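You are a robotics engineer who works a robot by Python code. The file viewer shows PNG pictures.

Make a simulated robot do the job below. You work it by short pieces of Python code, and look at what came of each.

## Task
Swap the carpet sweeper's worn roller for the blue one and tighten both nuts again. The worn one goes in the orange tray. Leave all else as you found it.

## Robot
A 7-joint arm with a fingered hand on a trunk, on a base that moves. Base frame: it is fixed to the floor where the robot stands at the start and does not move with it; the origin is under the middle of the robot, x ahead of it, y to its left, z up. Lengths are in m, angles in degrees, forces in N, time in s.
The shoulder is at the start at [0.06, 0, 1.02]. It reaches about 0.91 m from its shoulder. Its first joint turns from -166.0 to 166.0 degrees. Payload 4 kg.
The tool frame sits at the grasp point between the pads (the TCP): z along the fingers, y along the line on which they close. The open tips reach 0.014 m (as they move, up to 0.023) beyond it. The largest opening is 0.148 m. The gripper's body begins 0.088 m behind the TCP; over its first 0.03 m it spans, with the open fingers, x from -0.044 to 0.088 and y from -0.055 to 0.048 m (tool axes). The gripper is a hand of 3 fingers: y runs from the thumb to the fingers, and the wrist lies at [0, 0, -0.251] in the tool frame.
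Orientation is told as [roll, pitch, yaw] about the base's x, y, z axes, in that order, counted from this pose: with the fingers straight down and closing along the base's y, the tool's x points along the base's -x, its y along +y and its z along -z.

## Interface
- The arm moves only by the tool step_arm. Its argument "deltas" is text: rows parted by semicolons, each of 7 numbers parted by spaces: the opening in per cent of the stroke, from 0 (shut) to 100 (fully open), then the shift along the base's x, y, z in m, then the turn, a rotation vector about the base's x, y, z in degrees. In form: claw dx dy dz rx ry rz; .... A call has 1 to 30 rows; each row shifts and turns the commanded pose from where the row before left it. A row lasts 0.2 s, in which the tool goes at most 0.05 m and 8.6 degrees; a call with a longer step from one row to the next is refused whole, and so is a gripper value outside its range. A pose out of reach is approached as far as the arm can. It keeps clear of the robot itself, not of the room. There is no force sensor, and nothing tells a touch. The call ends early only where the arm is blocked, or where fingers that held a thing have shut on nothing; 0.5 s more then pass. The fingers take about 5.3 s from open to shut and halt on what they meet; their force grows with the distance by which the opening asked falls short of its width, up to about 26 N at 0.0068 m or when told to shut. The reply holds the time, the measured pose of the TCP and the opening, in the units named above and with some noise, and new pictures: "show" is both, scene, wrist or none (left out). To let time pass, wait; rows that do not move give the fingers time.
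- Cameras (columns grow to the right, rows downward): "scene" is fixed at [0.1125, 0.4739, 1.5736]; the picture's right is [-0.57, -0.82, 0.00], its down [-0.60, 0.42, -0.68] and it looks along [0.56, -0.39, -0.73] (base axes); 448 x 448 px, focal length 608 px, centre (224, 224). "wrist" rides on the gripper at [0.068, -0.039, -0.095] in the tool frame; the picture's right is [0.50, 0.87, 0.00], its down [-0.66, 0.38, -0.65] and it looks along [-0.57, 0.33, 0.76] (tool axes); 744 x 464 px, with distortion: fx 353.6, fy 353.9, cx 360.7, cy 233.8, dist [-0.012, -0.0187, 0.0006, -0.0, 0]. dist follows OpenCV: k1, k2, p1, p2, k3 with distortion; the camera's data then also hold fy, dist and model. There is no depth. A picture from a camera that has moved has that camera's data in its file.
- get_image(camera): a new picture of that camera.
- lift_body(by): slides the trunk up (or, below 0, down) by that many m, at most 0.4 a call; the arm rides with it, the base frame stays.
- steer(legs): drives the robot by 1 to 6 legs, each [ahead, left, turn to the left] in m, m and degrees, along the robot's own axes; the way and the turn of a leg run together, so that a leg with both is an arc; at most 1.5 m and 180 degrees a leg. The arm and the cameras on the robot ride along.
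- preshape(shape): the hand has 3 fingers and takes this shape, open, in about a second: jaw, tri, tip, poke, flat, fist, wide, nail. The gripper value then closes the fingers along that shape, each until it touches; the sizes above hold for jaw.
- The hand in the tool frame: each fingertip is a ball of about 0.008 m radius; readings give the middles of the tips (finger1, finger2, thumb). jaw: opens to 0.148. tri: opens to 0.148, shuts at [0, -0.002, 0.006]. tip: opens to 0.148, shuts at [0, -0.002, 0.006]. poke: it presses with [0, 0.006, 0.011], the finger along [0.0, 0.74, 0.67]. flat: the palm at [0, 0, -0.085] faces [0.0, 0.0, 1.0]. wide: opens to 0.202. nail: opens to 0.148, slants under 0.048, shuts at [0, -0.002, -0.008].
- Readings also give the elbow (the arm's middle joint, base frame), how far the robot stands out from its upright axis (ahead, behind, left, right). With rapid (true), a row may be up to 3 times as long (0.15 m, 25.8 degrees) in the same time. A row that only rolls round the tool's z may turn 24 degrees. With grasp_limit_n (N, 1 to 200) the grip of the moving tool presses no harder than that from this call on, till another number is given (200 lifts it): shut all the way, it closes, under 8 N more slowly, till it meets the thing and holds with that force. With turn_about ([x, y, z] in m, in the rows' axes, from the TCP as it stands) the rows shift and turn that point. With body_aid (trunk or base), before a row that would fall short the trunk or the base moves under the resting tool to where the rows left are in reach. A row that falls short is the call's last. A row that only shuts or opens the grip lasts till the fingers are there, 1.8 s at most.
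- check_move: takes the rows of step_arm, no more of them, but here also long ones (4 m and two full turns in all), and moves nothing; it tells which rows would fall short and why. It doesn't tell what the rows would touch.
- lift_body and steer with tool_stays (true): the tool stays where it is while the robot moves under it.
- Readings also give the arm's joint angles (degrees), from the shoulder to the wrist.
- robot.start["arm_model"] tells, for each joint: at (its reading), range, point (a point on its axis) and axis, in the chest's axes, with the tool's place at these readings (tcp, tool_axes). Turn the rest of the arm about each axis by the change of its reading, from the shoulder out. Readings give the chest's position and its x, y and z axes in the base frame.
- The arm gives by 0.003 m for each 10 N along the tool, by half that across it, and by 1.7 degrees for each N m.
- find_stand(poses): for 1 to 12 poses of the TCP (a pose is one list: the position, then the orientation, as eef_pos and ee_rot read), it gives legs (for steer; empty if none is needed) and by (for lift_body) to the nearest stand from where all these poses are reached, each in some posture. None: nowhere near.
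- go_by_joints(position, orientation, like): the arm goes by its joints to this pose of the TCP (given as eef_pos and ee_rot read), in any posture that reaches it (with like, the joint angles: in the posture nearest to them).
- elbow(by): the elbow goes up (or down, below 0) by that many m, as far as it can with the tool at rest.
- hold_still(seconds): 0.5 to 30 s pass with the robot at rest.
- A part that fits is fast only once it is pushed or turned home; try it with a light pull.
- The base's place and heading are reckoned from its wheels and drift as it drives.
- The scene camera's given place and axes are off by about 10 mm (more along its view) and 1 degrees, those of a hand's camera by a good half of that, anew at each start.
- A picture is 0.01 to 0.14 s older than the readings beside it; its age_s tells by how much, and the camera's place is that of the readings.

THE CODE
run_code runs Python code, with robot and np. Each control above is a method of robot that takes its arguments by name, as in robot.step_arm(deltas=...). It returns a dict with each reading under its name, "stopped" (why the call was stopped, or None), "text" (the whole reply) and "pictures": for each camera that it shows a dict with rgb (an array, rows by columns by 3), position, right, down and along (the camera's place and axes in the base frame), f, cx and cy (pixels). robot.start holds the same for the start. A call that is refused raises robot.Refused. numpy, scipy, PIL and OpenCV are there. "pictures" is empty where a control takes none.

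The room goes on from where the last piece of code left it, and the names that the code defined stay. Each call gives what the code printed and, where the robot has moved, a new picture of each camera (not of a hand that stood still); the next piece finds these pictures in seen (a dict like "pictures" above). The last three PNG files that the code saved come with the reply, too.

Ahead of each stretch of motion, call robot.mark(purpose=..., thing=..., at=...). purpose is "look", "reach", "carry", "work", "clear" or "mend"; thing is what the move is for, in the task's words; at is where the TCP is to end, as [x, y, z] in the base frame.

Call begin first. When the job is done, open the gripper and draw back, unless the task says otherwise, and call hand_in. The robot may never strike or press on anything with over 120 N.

Request:
begin()

```text
The code runs in /workdir/runs/start0.
time_s: 0.0
eef_pos: [0.3958, 0.0906, 0.9912]
ee_rot: [0.0, 0.0, 0.0]
gripper_width: 0.1481
shape: jaw
fingertips: [[0.0704, 0.0407, 0.0064], [-0.0708, 0.0409, 0.0056], [0.0001, -0.0819, 0.0055]]
joint angles: [-15.9, 1.2, -0.8, 115.7, 0.0, 63.1, -74.9]
elbow: [0.1011, 0.0099, 1.3552]
trunk travel left (down, up): [-0.455, 0.135]
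robot x, y, heading: [-0.0006, -0.0016, 0.3]
stands out: [0.479, 0.285, 0.339, 0.261]
chest position: [0.0002, 0.0003, 1.0193]
chest axes: [[1.0, 0.0, 0.0], [0.0, 1.0, -0.0001], [0.0, 0.0001, 1.0]]
at 0 s; pictures: scene, wrist
```

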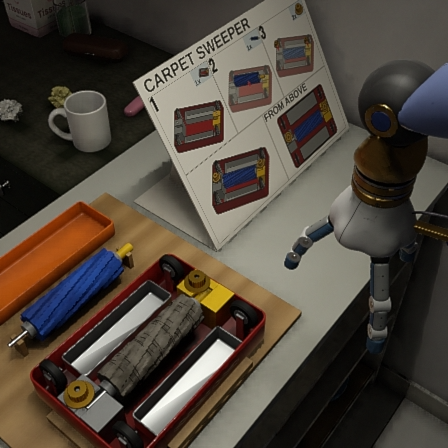

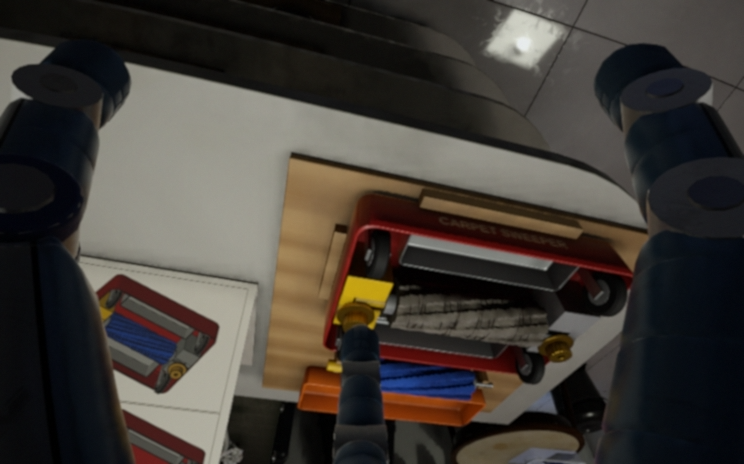

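```python
from PIL import Image
import cv2, json
print(robot.start.keys())
for k,v in robot.start.items():
    if k not in ('pictures',): print(k, v)
for c,p in robot.start['pictures'].items():
    print(c,{k:v for k,v in p.items() if k!='rgb'})
s=robot.get_image(camera='scene')
print(s.keys())
P=robot.start['pictures']
im=Image.fromarray(P['scene']['rgb'])
im.crop((130,0,360,250)).resize((1150,1250),Image.LANCZOS).save('card.png')
im.crop((0,190,310,448)).resize((1395,1161),Image.LANCZOS).save('sw.png')
Image.fromarray(P['wrist']['rgb']).crop((260,150,660,464)).resize((1400,1099),Image.LANCZOS).save('w.png')
```

```text
dict_keys(['stopped', 'text', 'time_s', 'eef_pos', 'ee_rot', 'gripper_width', 'shape', 'fingertips', 'joint angles', 'elbow', 'trunk travel left (down, up)', 'robot x, y, heading', 'stands out', 'chest position', 'chest axes', 'pictures', 'arm_model'])
stopped None
text time_s: 0.0
eef_pos: [0.3958, 0.0906, 0.9912]
ee_rot: [0.0, 0.0, 0.0]
gripper_width: 0.1481
shape: jaw
fingertips: [[0.0704, 0.0407, 0.0064], [-0.0708, 0.0409, 0.0056], [0.0001, -0.0819, 0.0055]]
joint angles: [-15.9, 1.2, -0.8, 115.7, 0.0, 63.1, -74.9]
elbow: [0.1011, 0.0099, 1.3552]
trunk travel left (down, up): [-0.455, 0.135]
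robot x, y, heading: [-0.0006, -0.0016, 0.3]
stands out: [0.479, 0.285, 0.339, 0.261]
chest position: [0.0002, 0.0003, 1.0193]
chest axes: [[1.0, 0.0, 0.0], [0.0, 1.0, -0.0001], [0.0, 0.0001, 1.0]]
time_s 0.0
eef_pos [0.3958, 0.0906, 0.9912]
ee_rot [0.0, 0.0, 0.0]
gripper_width 0.1481
shape jaw
fingertips [[0.0704, 0.0407, 0.0064], [-0.0708, 0.0409, 0.0056], [0.0001, -0.0819, 0.0055]]
joint angles [-15.9, 1.2, -0.8, 115.7, 0.0, 63.1, -74.9]
elbow [0.1011, 0.0099, 1.3552]
trunk travel left (down, up) [-0.455, 0.135]
robot x, y, heading [-0.0006, -0.0016, 0.3]
stands out [0.479, 0.285, 0.339, 0.261]
chest position [0.0002, 0.0003, 1.0193]
chest axes [[1.0, 0.0, 0.0], [0.0, 1.0, -0.0001], [0.0, 0.0001, 1.0]]
arm_model {'at': [-15.92, 1.18, -0.84, 115.71, 0.02, 63.1, -74.93], 'range': [[-164.0, 164.0], [-84.0, 118.0], [-147.0, 147.0], [2.0, 147.0], [-164.0, 164.0], [-115.0, 115.0], [-172.0, 172.0]], 'point': [[0.06, -0.0001, -0.1617], [0.06, -0.0001, 0.0002], [0.062, 0.0005, 0.1012], [0.1019, 0.0113, 0.336], [0.207, 0.0396, 0.3217], [0.3963, 0.0906, 0.2223], [0.3964, 0.0906, 0.1523]], 'axis': [[0.0, 0.0001, -1.0], [-0.2743, 0.9617, 0.0001], [0.0198, 0.0056, 0.9998], [-0.2601, 0.9656, -0.0002], [0.8612, 0.2319, -0.4523], [-0.26, 0.9656, 0.0], [0.0001, 0.0001, -1.0]], 'slides': [False, False, False, False, False, False, False], 'tcp': [0.3964, 0.0906, -0.0284], 'tool_axes': [[-1.0, 0.0001, -0.0001], [0.0001, 1.0, 0.0001], [0.0001, 0.0001, -1.0]]}
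scene {'position': array([0.1125, 0.4739, 1.5736]), 'right': array([-0.5728, -0.8197,  0.    ]), 'down': array([-0.5978,  0.4178, -0.6842]), 'along': array([ 0.5608, -0.3919, -0.7293]), 'f': 607.5, 'cx': 224.0, 'cy': 224.0, 'age_s': 0.023}
wrist {'position': array([0.3285, 0.0533, 1.0853]), 'right': array([-0.5017,  0.8651, -0.0019]), 'down': array([0.6539, 0.3806, 0.6539]), 'along': array([ 0.5663,  0.3267, -0.7566]), 'f': 353.6, 'cx': 360.7, 'cy': 233.8, 'fy': 353.9, 'dist': array([-0.012 , -0.0187,  0.0006, -0.    ,  0.    ]), 'model': 'radial', 'age_s': 0.047}
dict_keys(['stopped', 'text', 'taken', 'pictures'])
at 0 s; pictures: card.png, sw.png, w.png
```

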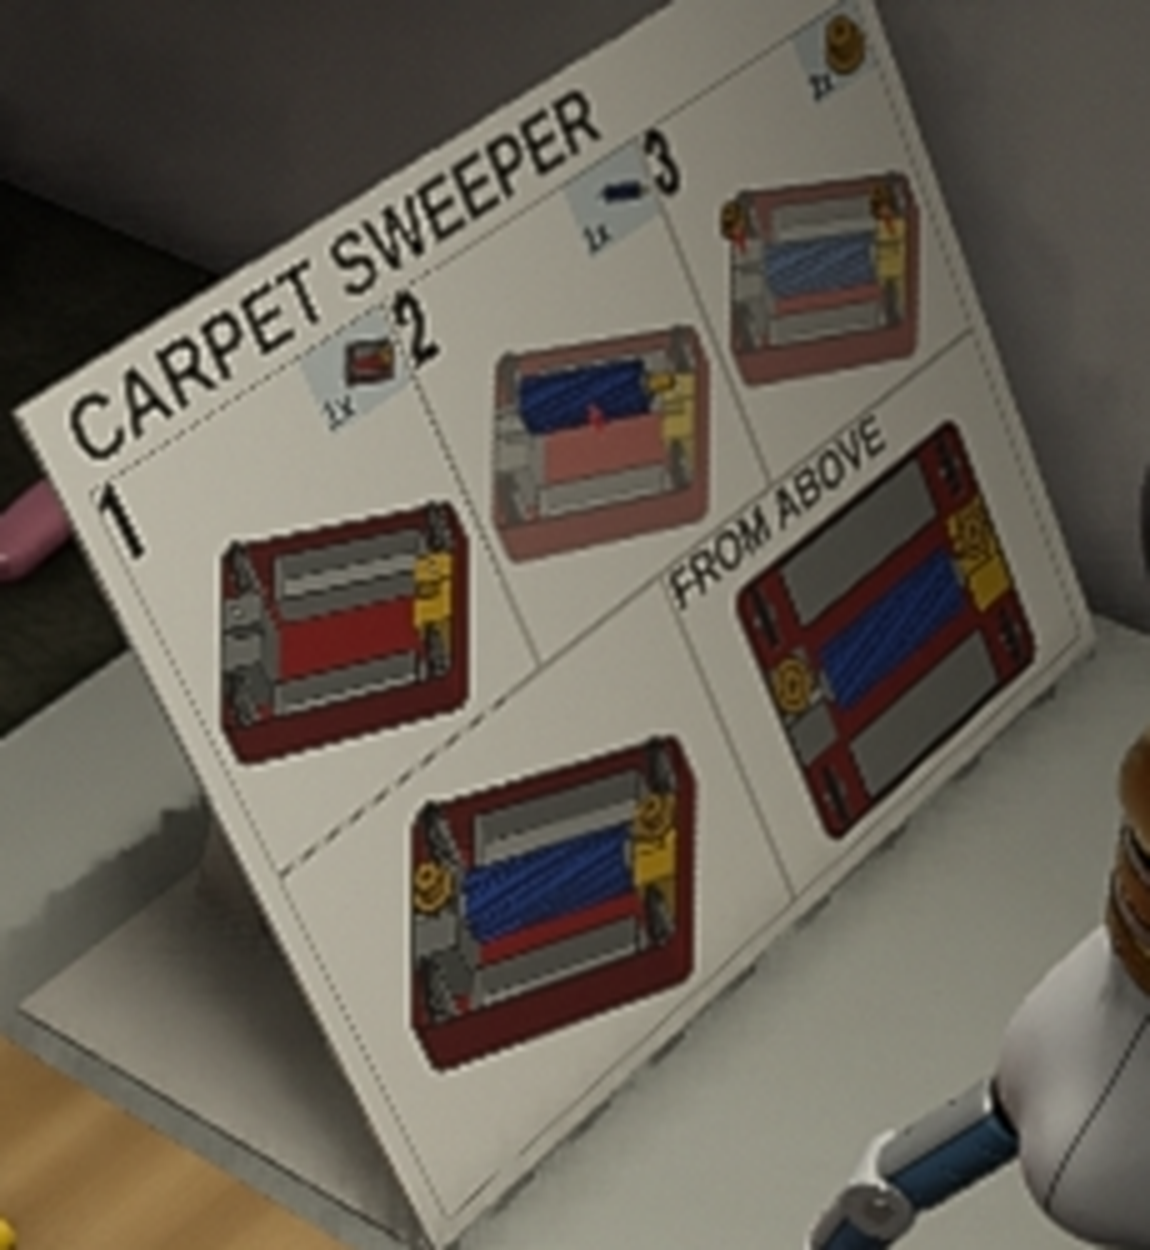

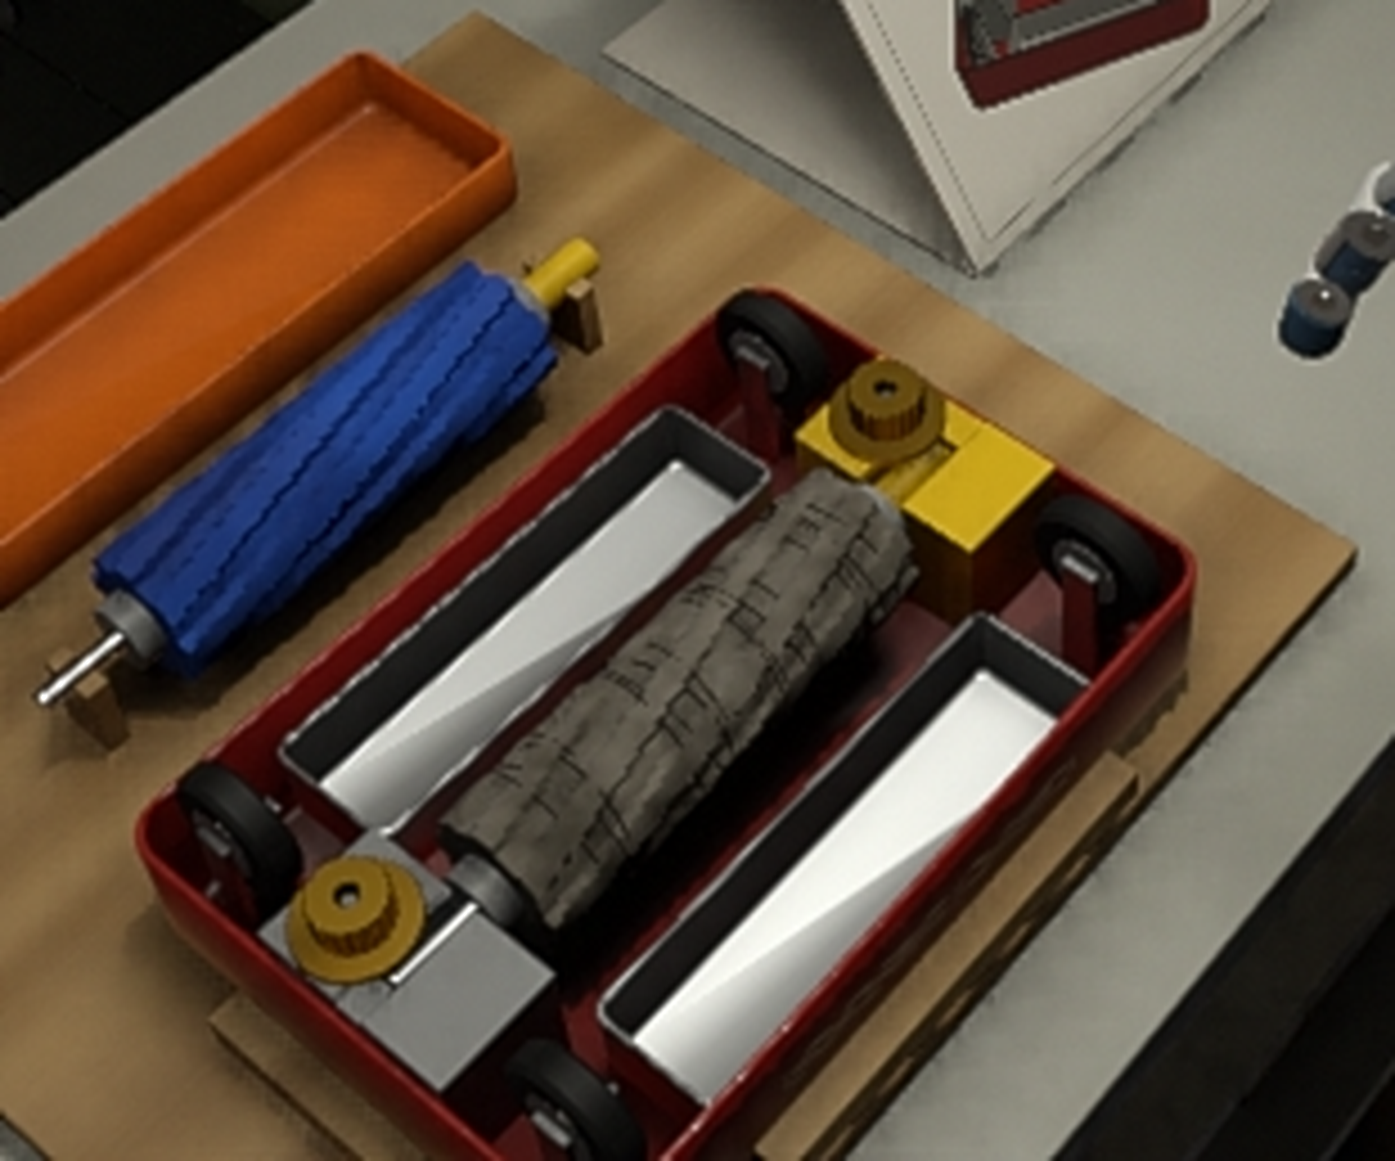

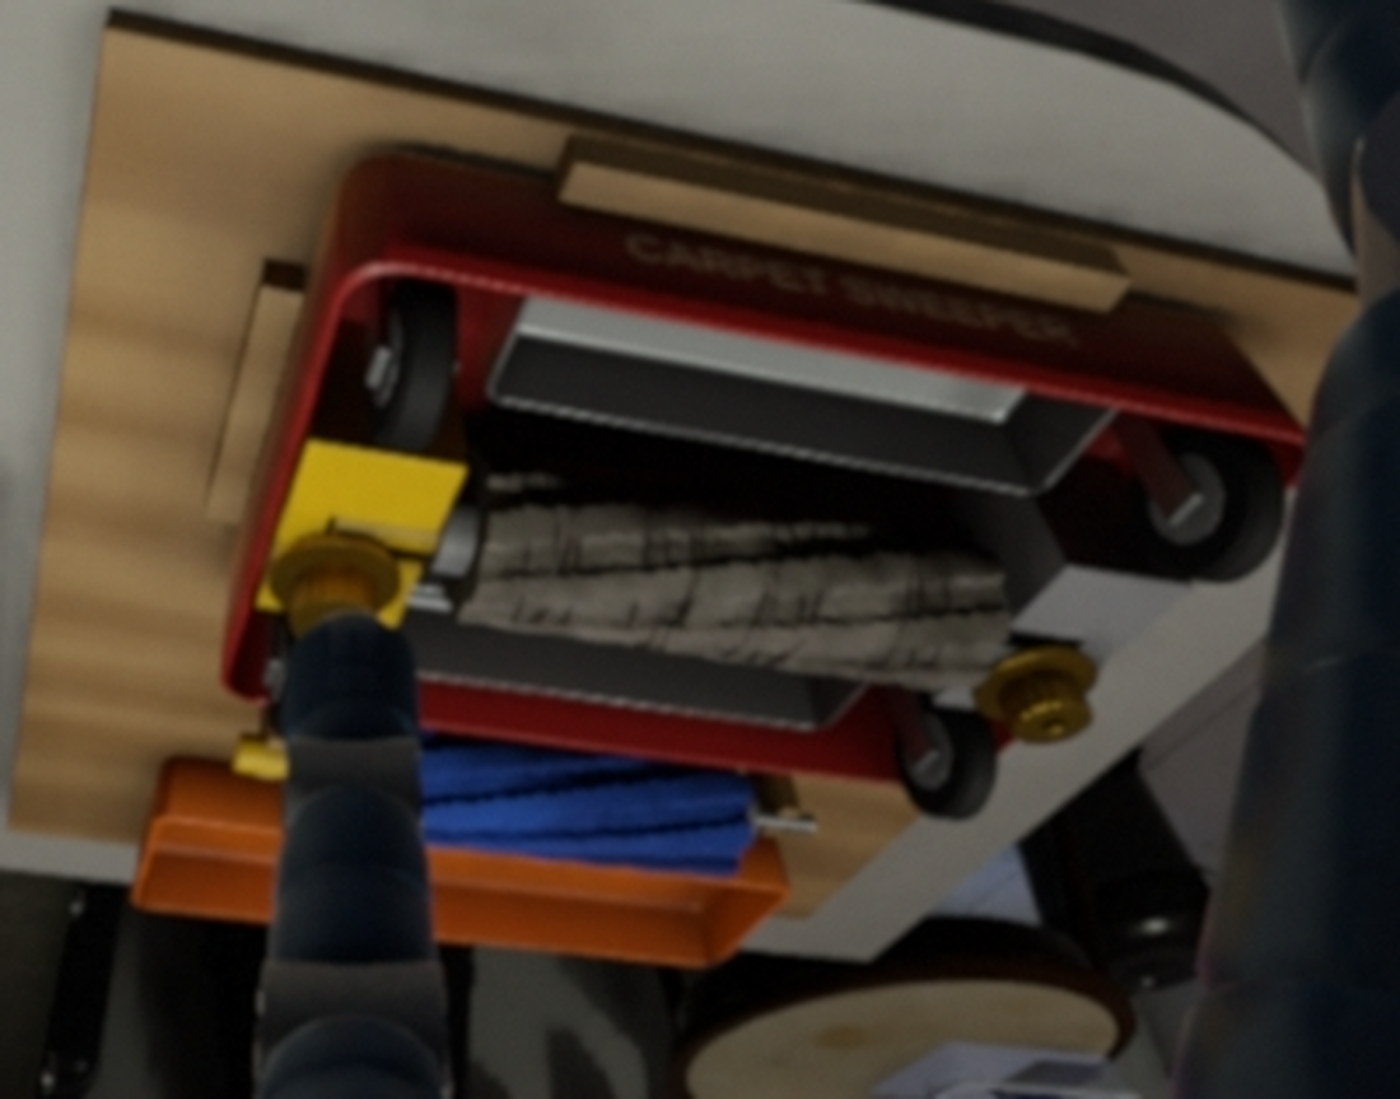

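```python
from scipy.spatial.transform import Rotation as Rot
from scipy.optimize import least_squares
np.set_printoptions(precision=4,suppress=True,linewidth=150)
def Rcam(p):
    R=np.array([p['right'],p['down'],p['along']],float).T
    u,s,vt=np.linalg.svd(R); return u@vt
def Kof(p): return np.array([[p['f'],0,p['cx']],[0,p.get('fy',p['f']),p['cy']],[0,0,1.]])
def ray(p,uv):
    d=np.array(p.get('dist',np.zeros(5)),float)
    xy=cv2.undistortPoints(np.array([[uv]],float),Kof(p),d)[0,0]
    v=Rcam(p)@np.array([xy[0],xy[1],1]); return np.array(p['position'],float),v/np.linalg.norm(v)
def proj(p,X):
    X=np.atleast_2d(np.array(X,float)); Xc=(X-np.array(p['position']))@Rcam(p)
    d=np.array(p.get('dist',np.zeros(5)),float)
    return cv2.projectPoints(Xc,np.zeros(3),np.zeros(3),Kof(p),d)[0][:,0]
def tri(obs):
    A=np.zeros((3,3));b=np.zeros(3)
    for p,uv in obs:
        o,v=ray(p,uv);M=np.eye(3)-np.outer(v,v);A+=M;b+=M@o
    X=np.linalg.solve(A,b)
    return X,[np.round(proj(p,X)[0]-uv,1) for p,uv in obs]
def onz(p,uv,z):
    o,v=ray(p,uv);return o+v*(z-o[2])/v[2]
def avg(cam,n=8):
    ps=[robot.get_image(camera=cam)['pictures'][cam] for i in range(n)]
    p=dict(ps[-1]);p['rgb']=np.mean([q['rgb'].astype(float) for q in ps],0).round().astype(np.uint8)
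    for k in('position','right','down','along'):p[k]=np.mean([q[k] for q in ps],0)
    return p
from PIL import ImageDraw
def zoom(p,box,name,sc=None,grid=10,gam=1.0,pts=None,lines=None):
    x0,y0,x1,y1=box
    if sc is None: sc=max(1,int(1300/max(x1-x0,y1-y0)))
    a=(255*(p['rgb']/255.)**gam).astype(np.uint8)
    im=Image.fromarray(a).crop(box).resize(((x1-x0)*sc,(y1-y0)*sc),Image.BICUBIC)
    d=ImageDraw.Draw(im)
    f=lambda u,v:((u-x0+.5)*sc,(v-y0+.5)*sc)
    if grid:
        for x in range((x0//grid+1)*grid,x1,grid):
            X=f(x,0)[0];d.line([X,0,X,8],fill=(0,255,255));d.text((X-8,10),str(x),fill=(0,255,255))
            for y in range((y0//grid+1)*grid,y1,grid):
                Y=f(0,y)[1];d.ellipse([X-1,Y-1,X+1,Y+1],fill=(0,255,255))
        for y in range((y0//grid+1)*grid,y1,grid):
            Y=f(0,y)[1];d.line([0,Y,8,Y],fill=(0,255,255));d.text((10,Y-5),str(y),fill=(0,255,255))
    if pts is not None:
        for u,v in pts:
            X,Y=f(u,v);d.line([X-5,Y,X+5,Y],fill=(255,0,255));d.line([X,Y-5,X,Y+5],fill=(255,0,255))
    if lines is not None:
        for L in lines: d.line([f(u,v) for u,v in L],fill=(0,255,0))
    im.save(name)
S0=avg('scene');W0=avg('wrist')
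print({k:v for k,v in W0.items() if k!='rgb'})
zoom(S0,(140,235,310,375),'a.png',gam=.7)
zoom(S0,(0,310,160,448),'b.png',gam=.7)
zoom(W0,(270,140,420,400),'c.png',gam=.7)
```

```text
{'position': array([0.3285, 0.0533, 1.0853]), 'right': array([-0.5017,  0.8651, -0.0019]), 'down': array([0.6539, 0.3806, 0.6539]), 'along': array([ 0.5663,  0.3267, -0.7566]), 'f': 353.6, 'cx': 360.7, 'cy': 233.8, 'fy': 353.9, 'dist': array([-0.012 , -0.0187,  0.0006, -0.    ,  0.    ]), 'model': 'radial', 'age_s': 0.047}
at 0 s; pictures: a.png, b.png, c.png
```

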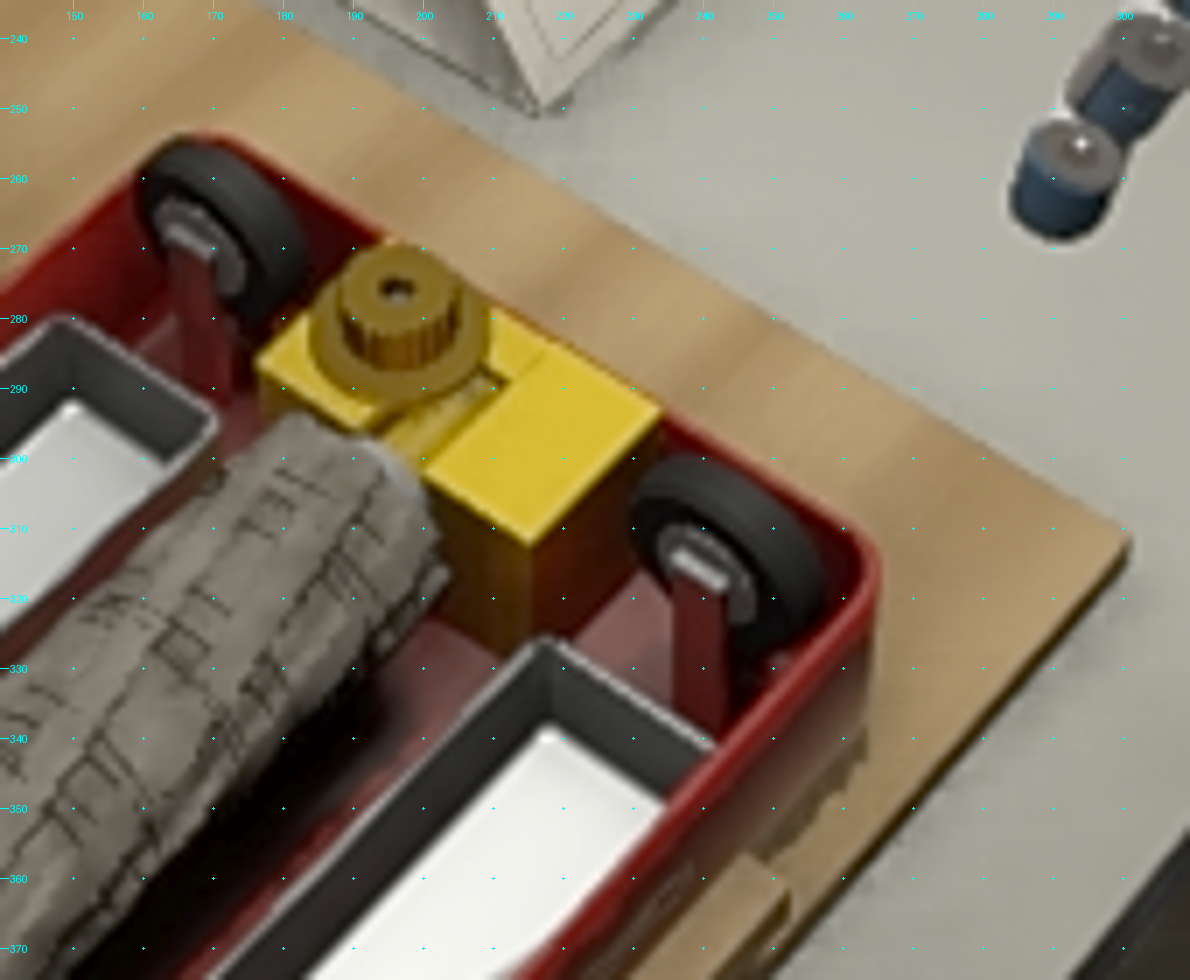

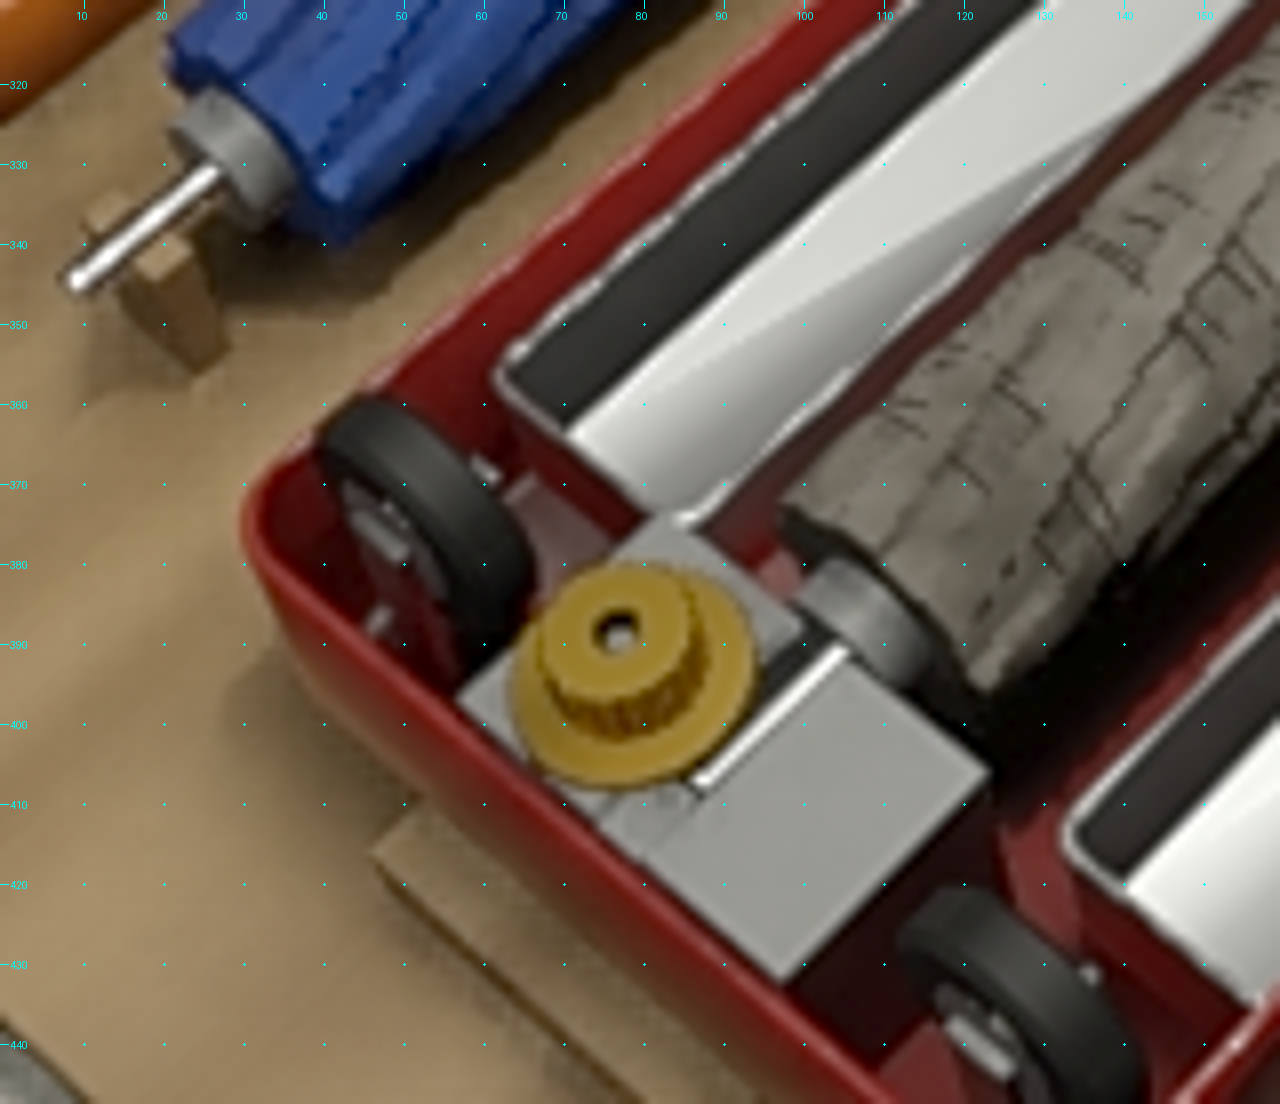

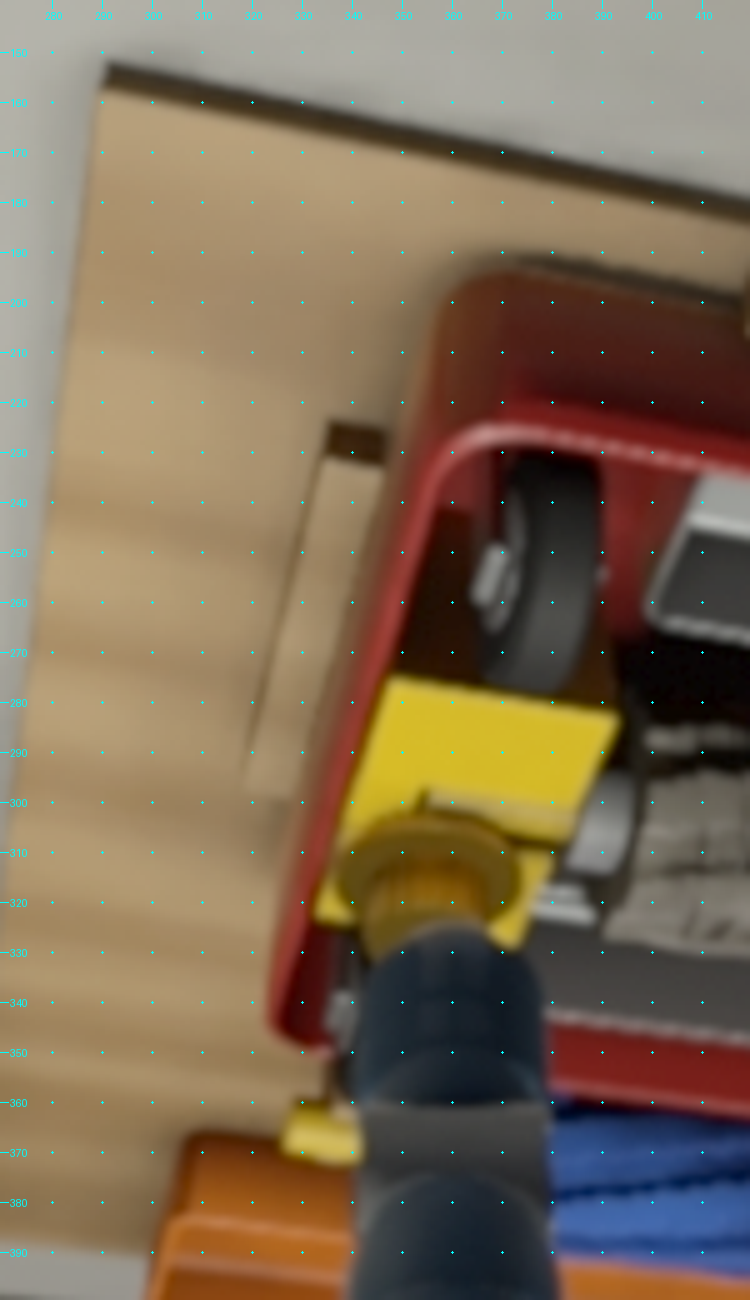

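```python
zoom(W0,(450,250,640,440),'a.png',gam=.7)
zoom(S0,(0,185,150,345),'b.png',gam=.7)
for n,a,b in [('board corner',(301,311.5),(289.5,157.5)),('yb near in',(214.8,312.2),(393.5,282.5)),('yb near out',(234.3,293.2),(347.5,274.5)),('yb far in',(176,286),(372.5,329.5)),('nutG top',(76.5,388.2),(561,356.5)),('blue steel tip',(8.5,345),(493,385.5))]:
    print(n,tri([(S0,np.array(a)),(W0,np.array(b))]))
```

```text
board corner (array([0.483 , 0.0746, 0.8167]), [array([-0.7, -1.6]), array([ 1.7, -2.6])])
yb near in (array([0.5245, 0.2021, 0.869 ]), [array([-0.3, -1. ]), array([ 0.9, -1.2])])
yb near out (array([0.5356, 0.1605, 0.8694]), [array([-0.2, -1.1]), array([ 1.2, -1.4])])
yb far in (array([0.5941, 0.2226, 0.871 ]), [array([-0.2, -1.4]), array([ 1.3, -1.5])])
nutG top (array([0.5192, 0.4134, 0.8851]), [array([-0.3, -0.9]), array([ 0.6, -0.9])])
blue steel tip (array([0.6544, 0.4585, 0.8486]), [array([-0.2, -1. ]), array([ 0.6, -0.8])])
at 0 s; pictures: a.png, b.png
```

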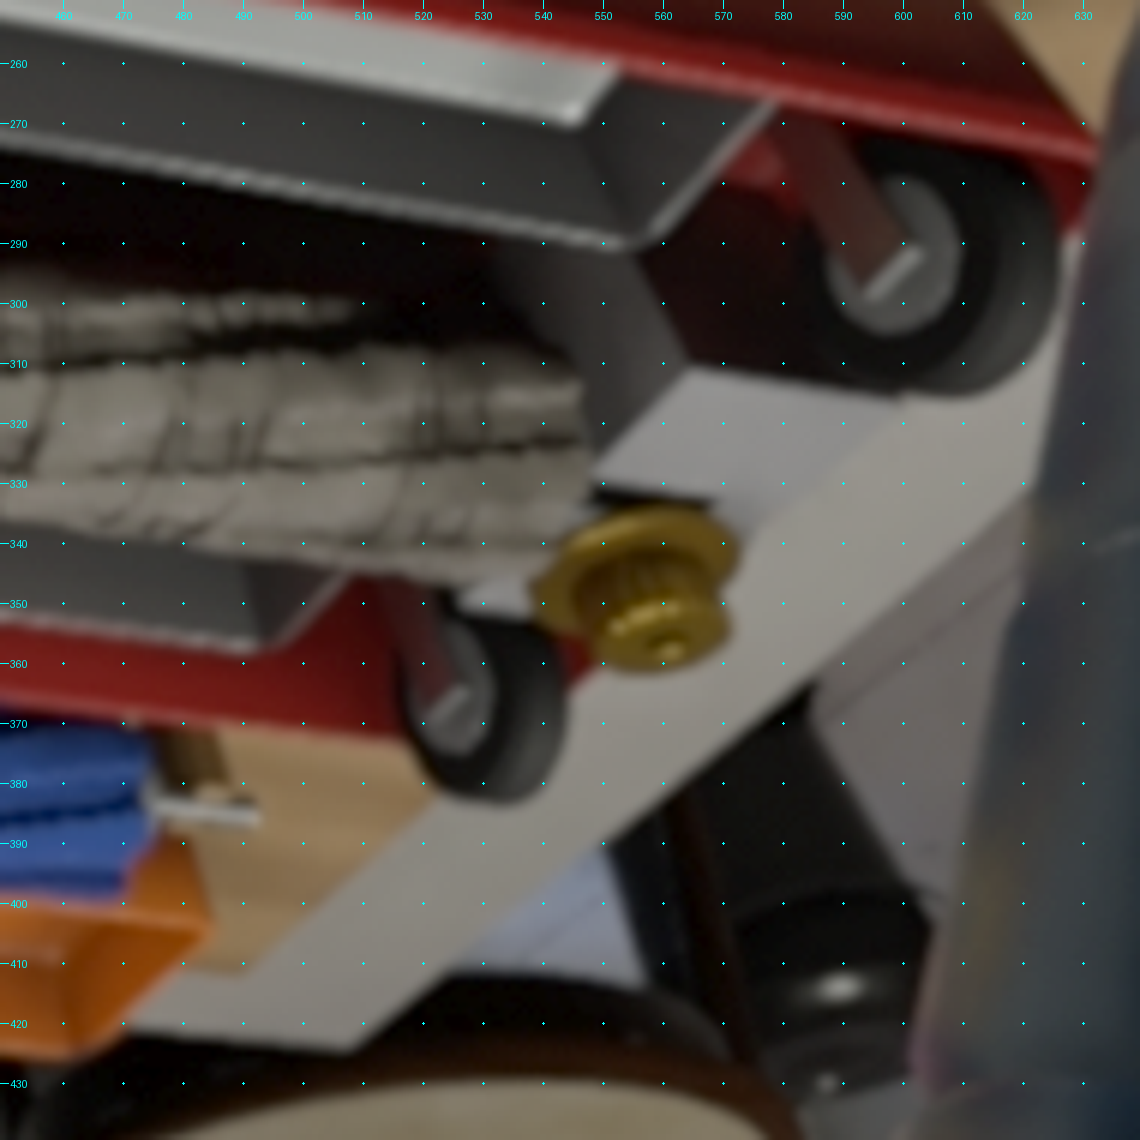

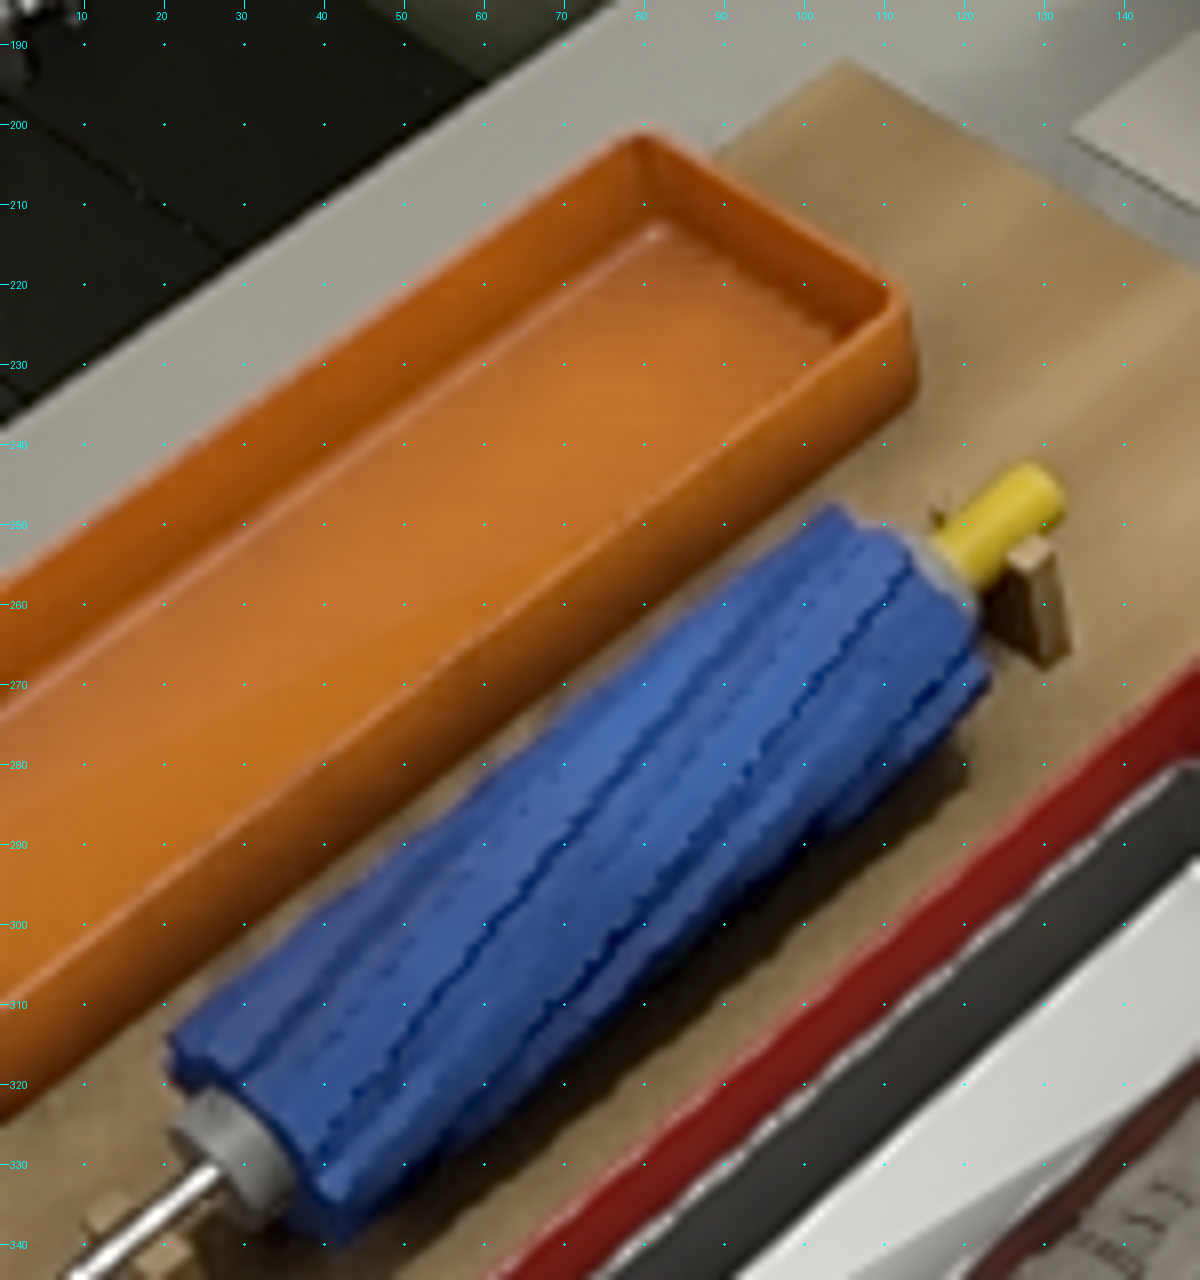

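```python
pairs=[('board corner',(301,311.5),(289.5,157.5)),('yb near in',(214.8,312.2),(393.5,282.5)),('yb near out',(234.3,293.2),(347.5,274.5)),('yb far in',(176,286),(372.5,329.5)),('nutG top',(76.5,388.2),(561,356.5)),('blue steel tip',(8.5,345),(493,385.5)),
('gb near in',(123.3,406),(564,310.5)),('gb near out',(97.2,432.3),(600,316)),('board far',(105.5,191.8),(262,386.5)),('gb far in',(83,372.5),(525,350.5))]
for n,a,b in pairs: print(n,tri([(S0,np.array(a)),(W0,np.array(b))]))
for n,uv,z in [('nutY',(196.2,275.7),.886),('nutY l',(187.8,277),.886),('nutY r',(205,276),.886),('fl l',(183.5,281),.873),('fl r',(209.6,281),.873),('nutG l',(66.8,389),.886),('nutG r',(86.3,387),.886),('blue y tip',(130.5,245.5),.8486),('tray c1',(80,200.5),.845),('tray c2',(113,221),.845),('tray e',(0,309.5),.845),('tray e2',(0,257),.845)]:
    print(n,onz(S0,uv,z))
def topview(p,z,xr,yr,res,name,gam=.7,step=0.01,pts=None):
    xs=np.arange(xr[1],xr[0],-res);ys=np.arange(yr[1],yr[0],-res)
    X,Y=np.meshgrid(xs,ys,indexing='ij')
    Pc=(np.stack([X,Y,np.full_like(X,z)],-1)-p['position'])@Rcam(p)
    x=Pc[...,0]/Pc[...,2];y=Pc[...,1]/Pc[...,2]
    k1,k2,p1,p2,k3=p.get('dist',np.zeros(5));r2=x*x+y*y;g=1+k1*r2+k2*r2*r2
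    u=(x*g+2*p1*x*y+p2*(r2+2*x*x))*p['f']+p['cx'];v=(y*g+p1*(r2+2*y*y)+2*p2*x*y)*p.get('fy',p['f'])+p['cy']
    u[(Pc[...,2]<0)|(r2>2.5)]=-10
    a=cv2.remap((255*(p['rgb']/255.)**gam).astype(np.uint8),u.astype(np.float32),v.astype(np.float32),cv2.INTER_CUBIC)
    im=Image.fromarray(a);d=ImageDraw.Draw(im)
    f=lambda x,y:((yr[1]-y)/res,(xr[1]-x)/res)
    for x in np.arange(np.ceil(xr[0]/step)*step,xr[1],step):
        d.text((2,f(x,0)[1]-5),'%.3f'%x,fill=(0,255,255))
        for y in np.arange(np.ceil(yr[0]/step)*step,yr[1],step):
            U,V=f(x,y);d.ellipse([U-1,V-1,U+1,V+1],fill=(0,255,255))
    for y in np.arange(np.ceil(yr[0]/step)*step,yr[1],step): d.text((f(0,y)[0]-12,2),'%.3f'%y,fill=(0,255,255))
    if pts is not None:
        for q in pts:
            U,V=f(q[0],q[1]);d.line([U-6,V,U+6,V],fill=(255,0,255));d.line([U,V-6,U,V+6],fill=(255,0,255))
    im.save(name)
topview(S0,.87,(.38,.85),(.02,.56),.0004,'a.png',step=.02)
src=np.float32([[132.5,82],[218.5,250.5],[349,127],[293,-21]])
H=cv2.getPerspectiveTransform(src,np.float32([[0,0],[0,950],[1340,950],[1340,0]]))
Image.fromarray(cv2.warpPerspective((255*(S0['rgb']/255.)**.7).astype(np.uint8),H,(1340,950),flags=cv2.INTER_CUBIC)).save('b.png')
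zoom(S0,(270,50,448,370),'c.png',gam=.6)
```

```text
board corner (array([0.483 , 0.0746, 0.8167]), [array([-0.7, -1.6]), array([ 1.7, -2.6])])
yb near in (array([0.5245, 0.2021, 0.869 ]), [array([-0.3, -1. ]), array([ 0.9, -1.2])])
yb near out (array([0.5356, 0.1605, 0.8694]), [array([-0.2, -1.1]), array([ 1.2, -1.4])])
yb far in (array([0.5941, 0.2226, 0.871 ]), [array([-0.2, -1.4]), array([ 1.3, -1.5])])
nutG top (array([0.5192, 0.4134, 0.8851]), [array([-0.3, -0.9]), array([ 0.6, -0.9])])
blue steel tip (array([0.6544, 0.4585, 0.8486]), [array([-0.2, -1. ]), array([ 0.6, -0.8])])
gb near in (array([0.4746, 0.3747, 0.8675]), [array([-0.5, -1.3]), array([ 1. , -1.4])])
gb near out (array([0.4629, 0.4169, 0.8667]), [array([-0.5, -1.2]), array([ 0.9, -1.2])])
board far (array([0.8834, 0.1947, 0.8179]), [array([ 0.3, -1.4]), array([ 1.4, -1.2])])
gb far in (array([0.5454, 0.3951, 0.8688]), [array([-0.4, -1.5]), array([ 1.1, -1.5])])
nutY [0.5806 0.1955 0.886 ]
nutY l [0.5855 0.2067 0.886 ]
nutY r [0.5729 0.1855 0.886 ]
fl l [0.5918 0.2107 0.873 ]
fl r [0.5701 0.1796 0.873 ]
nutG l [0.5233 0.4241 0.886 ]
nutG r [0.5119 0.4031 0.886 ]
blue y tip [0.7166 0.2324 0.8486]
tray c1 [0.8586 0.2523 0.845 ]
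tray c2 [0.7834 0.2288 0.845 ]
tray e [0.7196 0.4467 0.845 ]
tray e2 [0.8155 0.4102 0.845 ]
at 0 s; pictures: a.png, b.png, c.png
```

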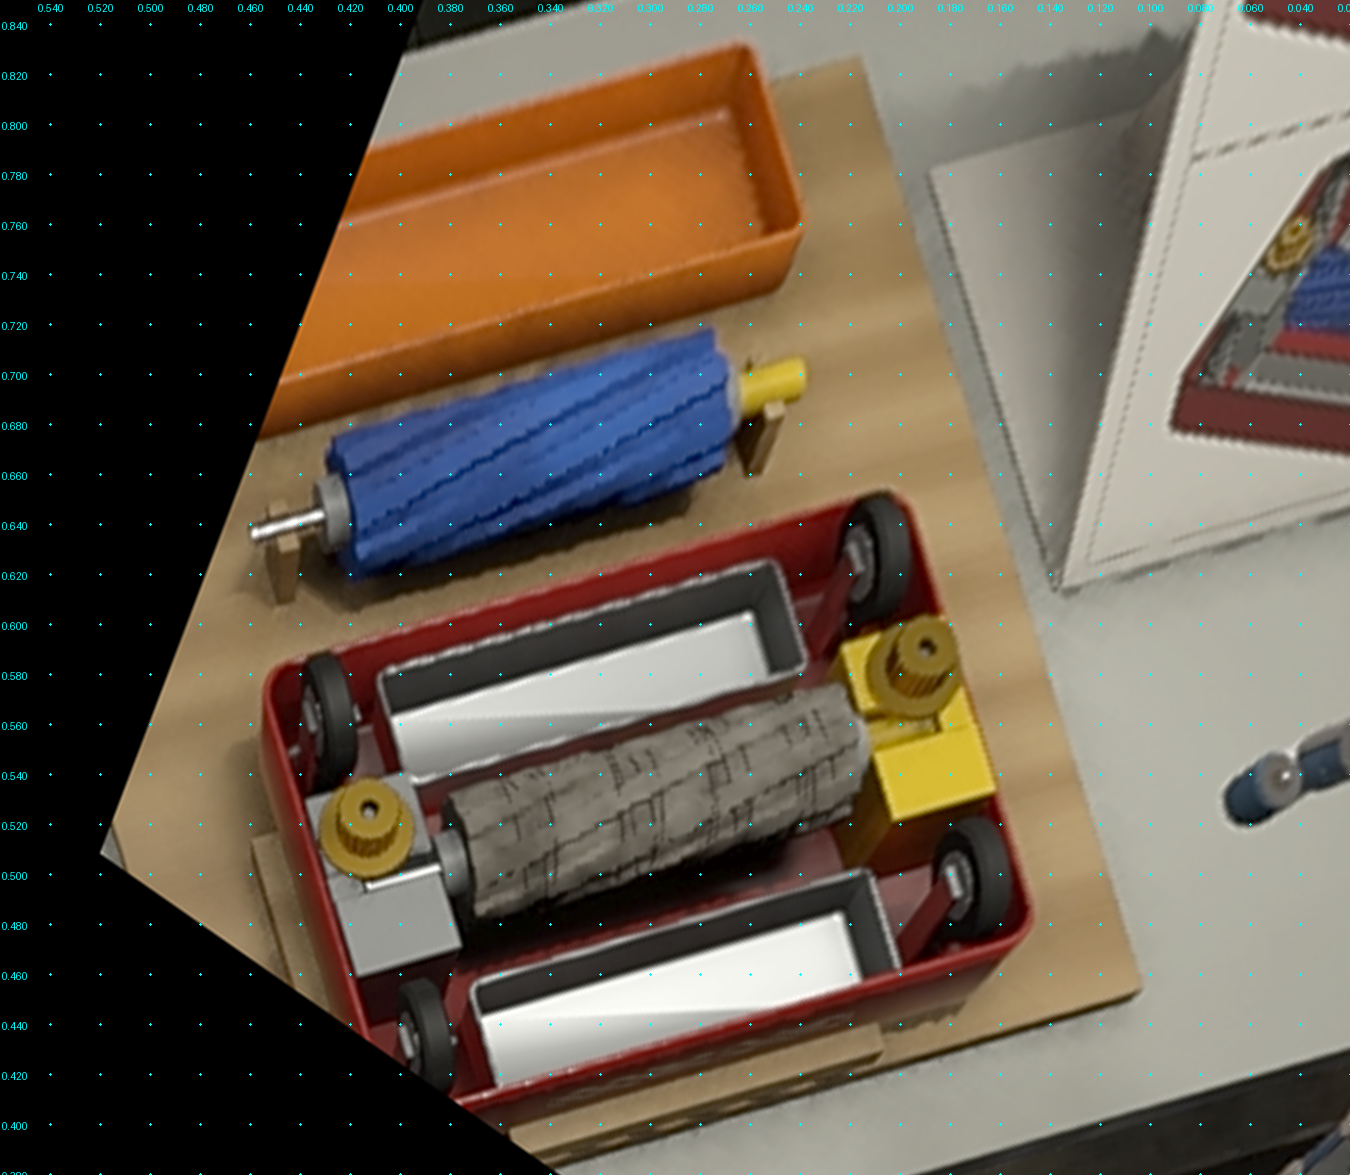

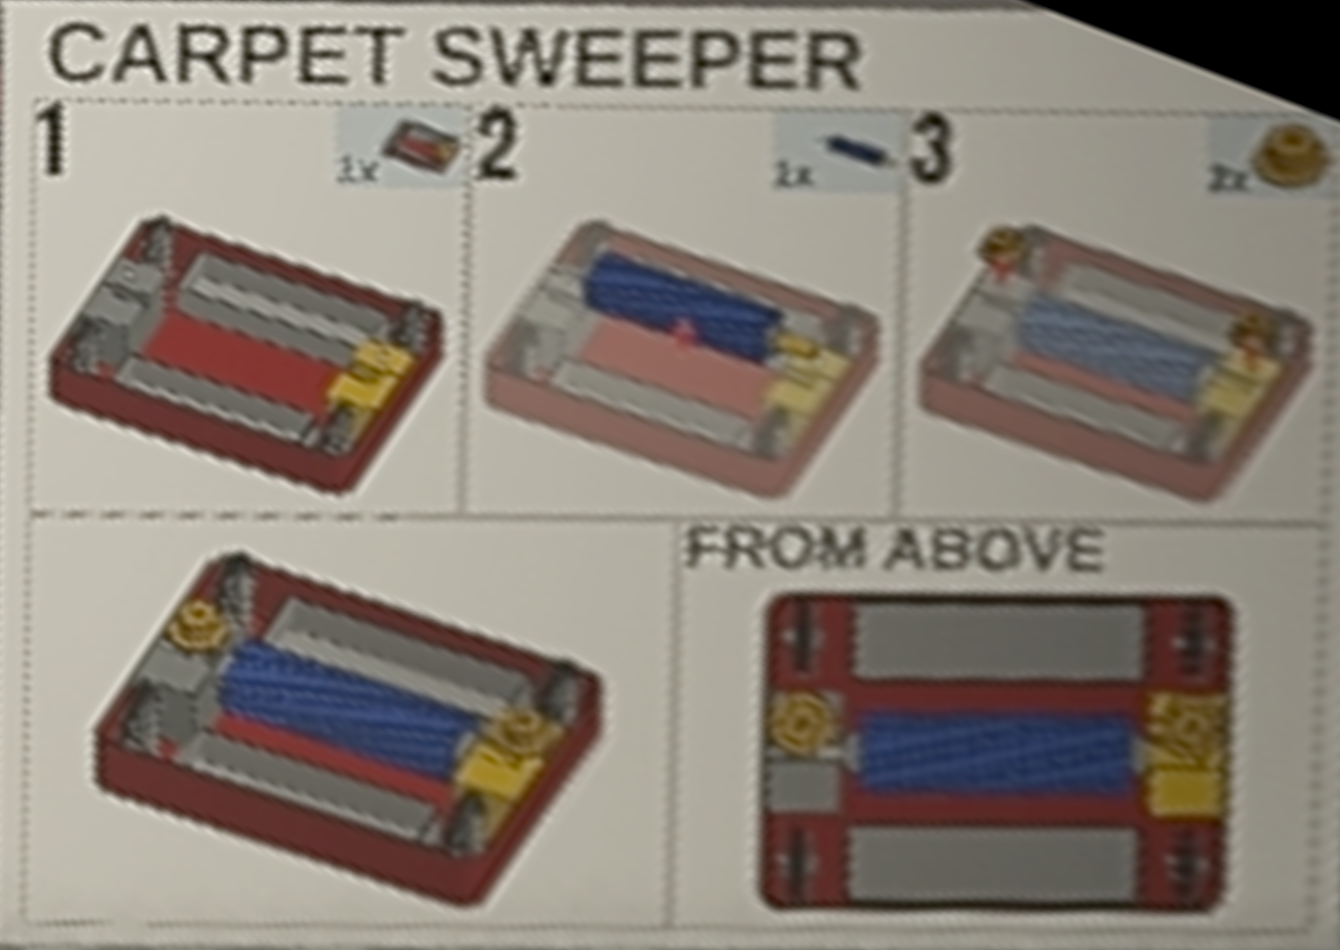

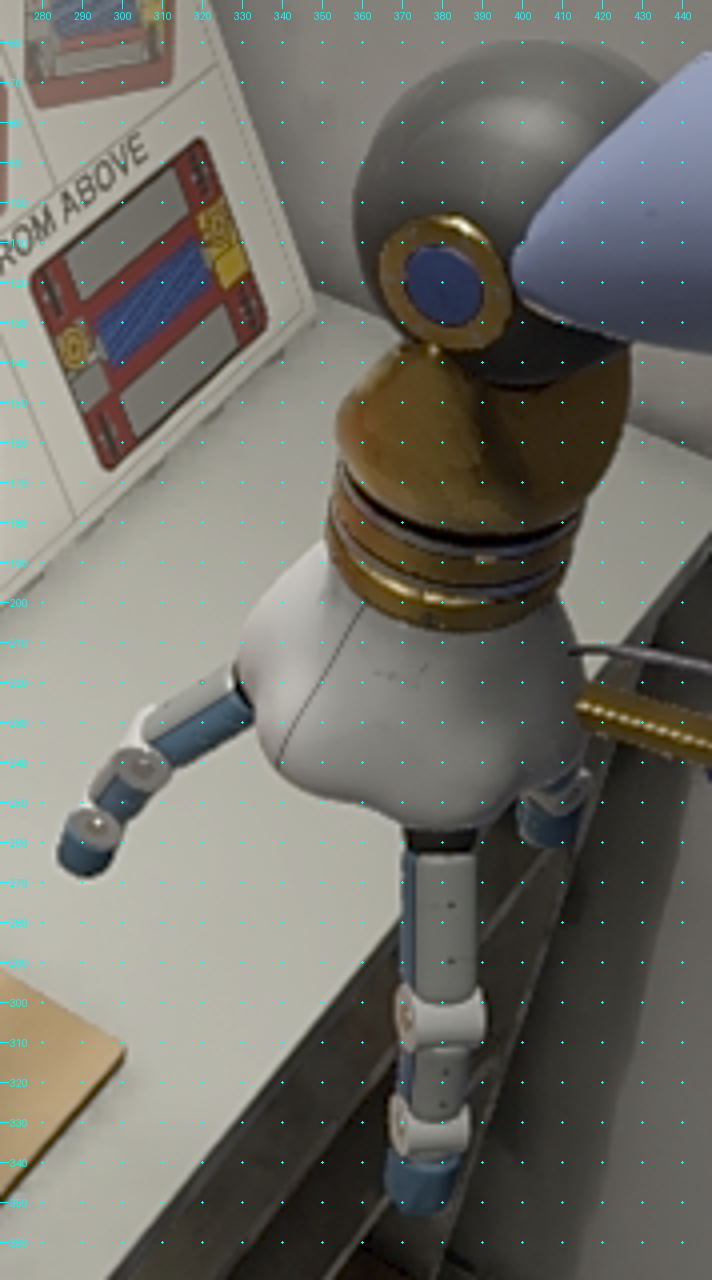

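```python
zoom(S0,(200,130,448,448),'a.png',gam=.45,grid=20)
zoom(W0,(0,0,744,464),'b.png',sc=2,gam=.45,grid=40)
th=np.radians(16);U=np.array([-np.sin(th),np.cos(th),0]);V=np.array([np.cos(th),np.sin(th),0]);Z=np.array([0,0,1.])
for uv in [(237,447),(300,365),(360,289)]:
    X=onz(S0,uv,.81);print(X,X@V,X@U)
for uv in [(140,66),(300,100),(550,158)]:
    X=onz(W0,uv,.81);print(X,X@V,X@U)
poses=[[0.58,0.195,0.89,0,0,0],[0.519,0.413,0.89,0,0,0],[0.685,0.345,0.86,0,0,106],[0.785,0.365,0.86,0,0,106]]
print(robot.find_stand(poses=poses))
print(robot.find_stand(poses=poses[:3]))
```

```text
[0.3688 0.2745 0.81  ] 0.43018571782595 0.16215958563599545
[0.4138 0.1321 0.81  ] 0.43417464936081523 0.012970304399731828
[ 0.4632 -0.0311  0.81  ] 0.4367334960363299 -0.1575501290311078
[ 0.4749 -0.0509  0.81  ] 0.442433375133585 -0.17983642005383066
[0.4394 0.0625 0.81  ] 0.43961927241049054 -0.06108564688064006
[0.376 0.271 0.81 ] 0.43610769458817433 0.15688547978167777
{'stopped': None, 'text': 'legs: [[0.225, 0.225, 0.0], [0.0, 0.0, 15.0]]\nby: 0.1', 'legs': [[0.225, 0.225, 0.0], [0.0, 0.0, 15.0]], 'by': 0.1, 'pictures': {}}
{'stopped': None, 'text': 'legs: [[0.15, 0.15, 0.0]]\nby: 0.0', 'legs': [[0.15, 0.15, 0.0]], 'by': 0.0, 'pictures': {}}
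at 0 s; pictures: scene, wrist, a.png, b.png
```

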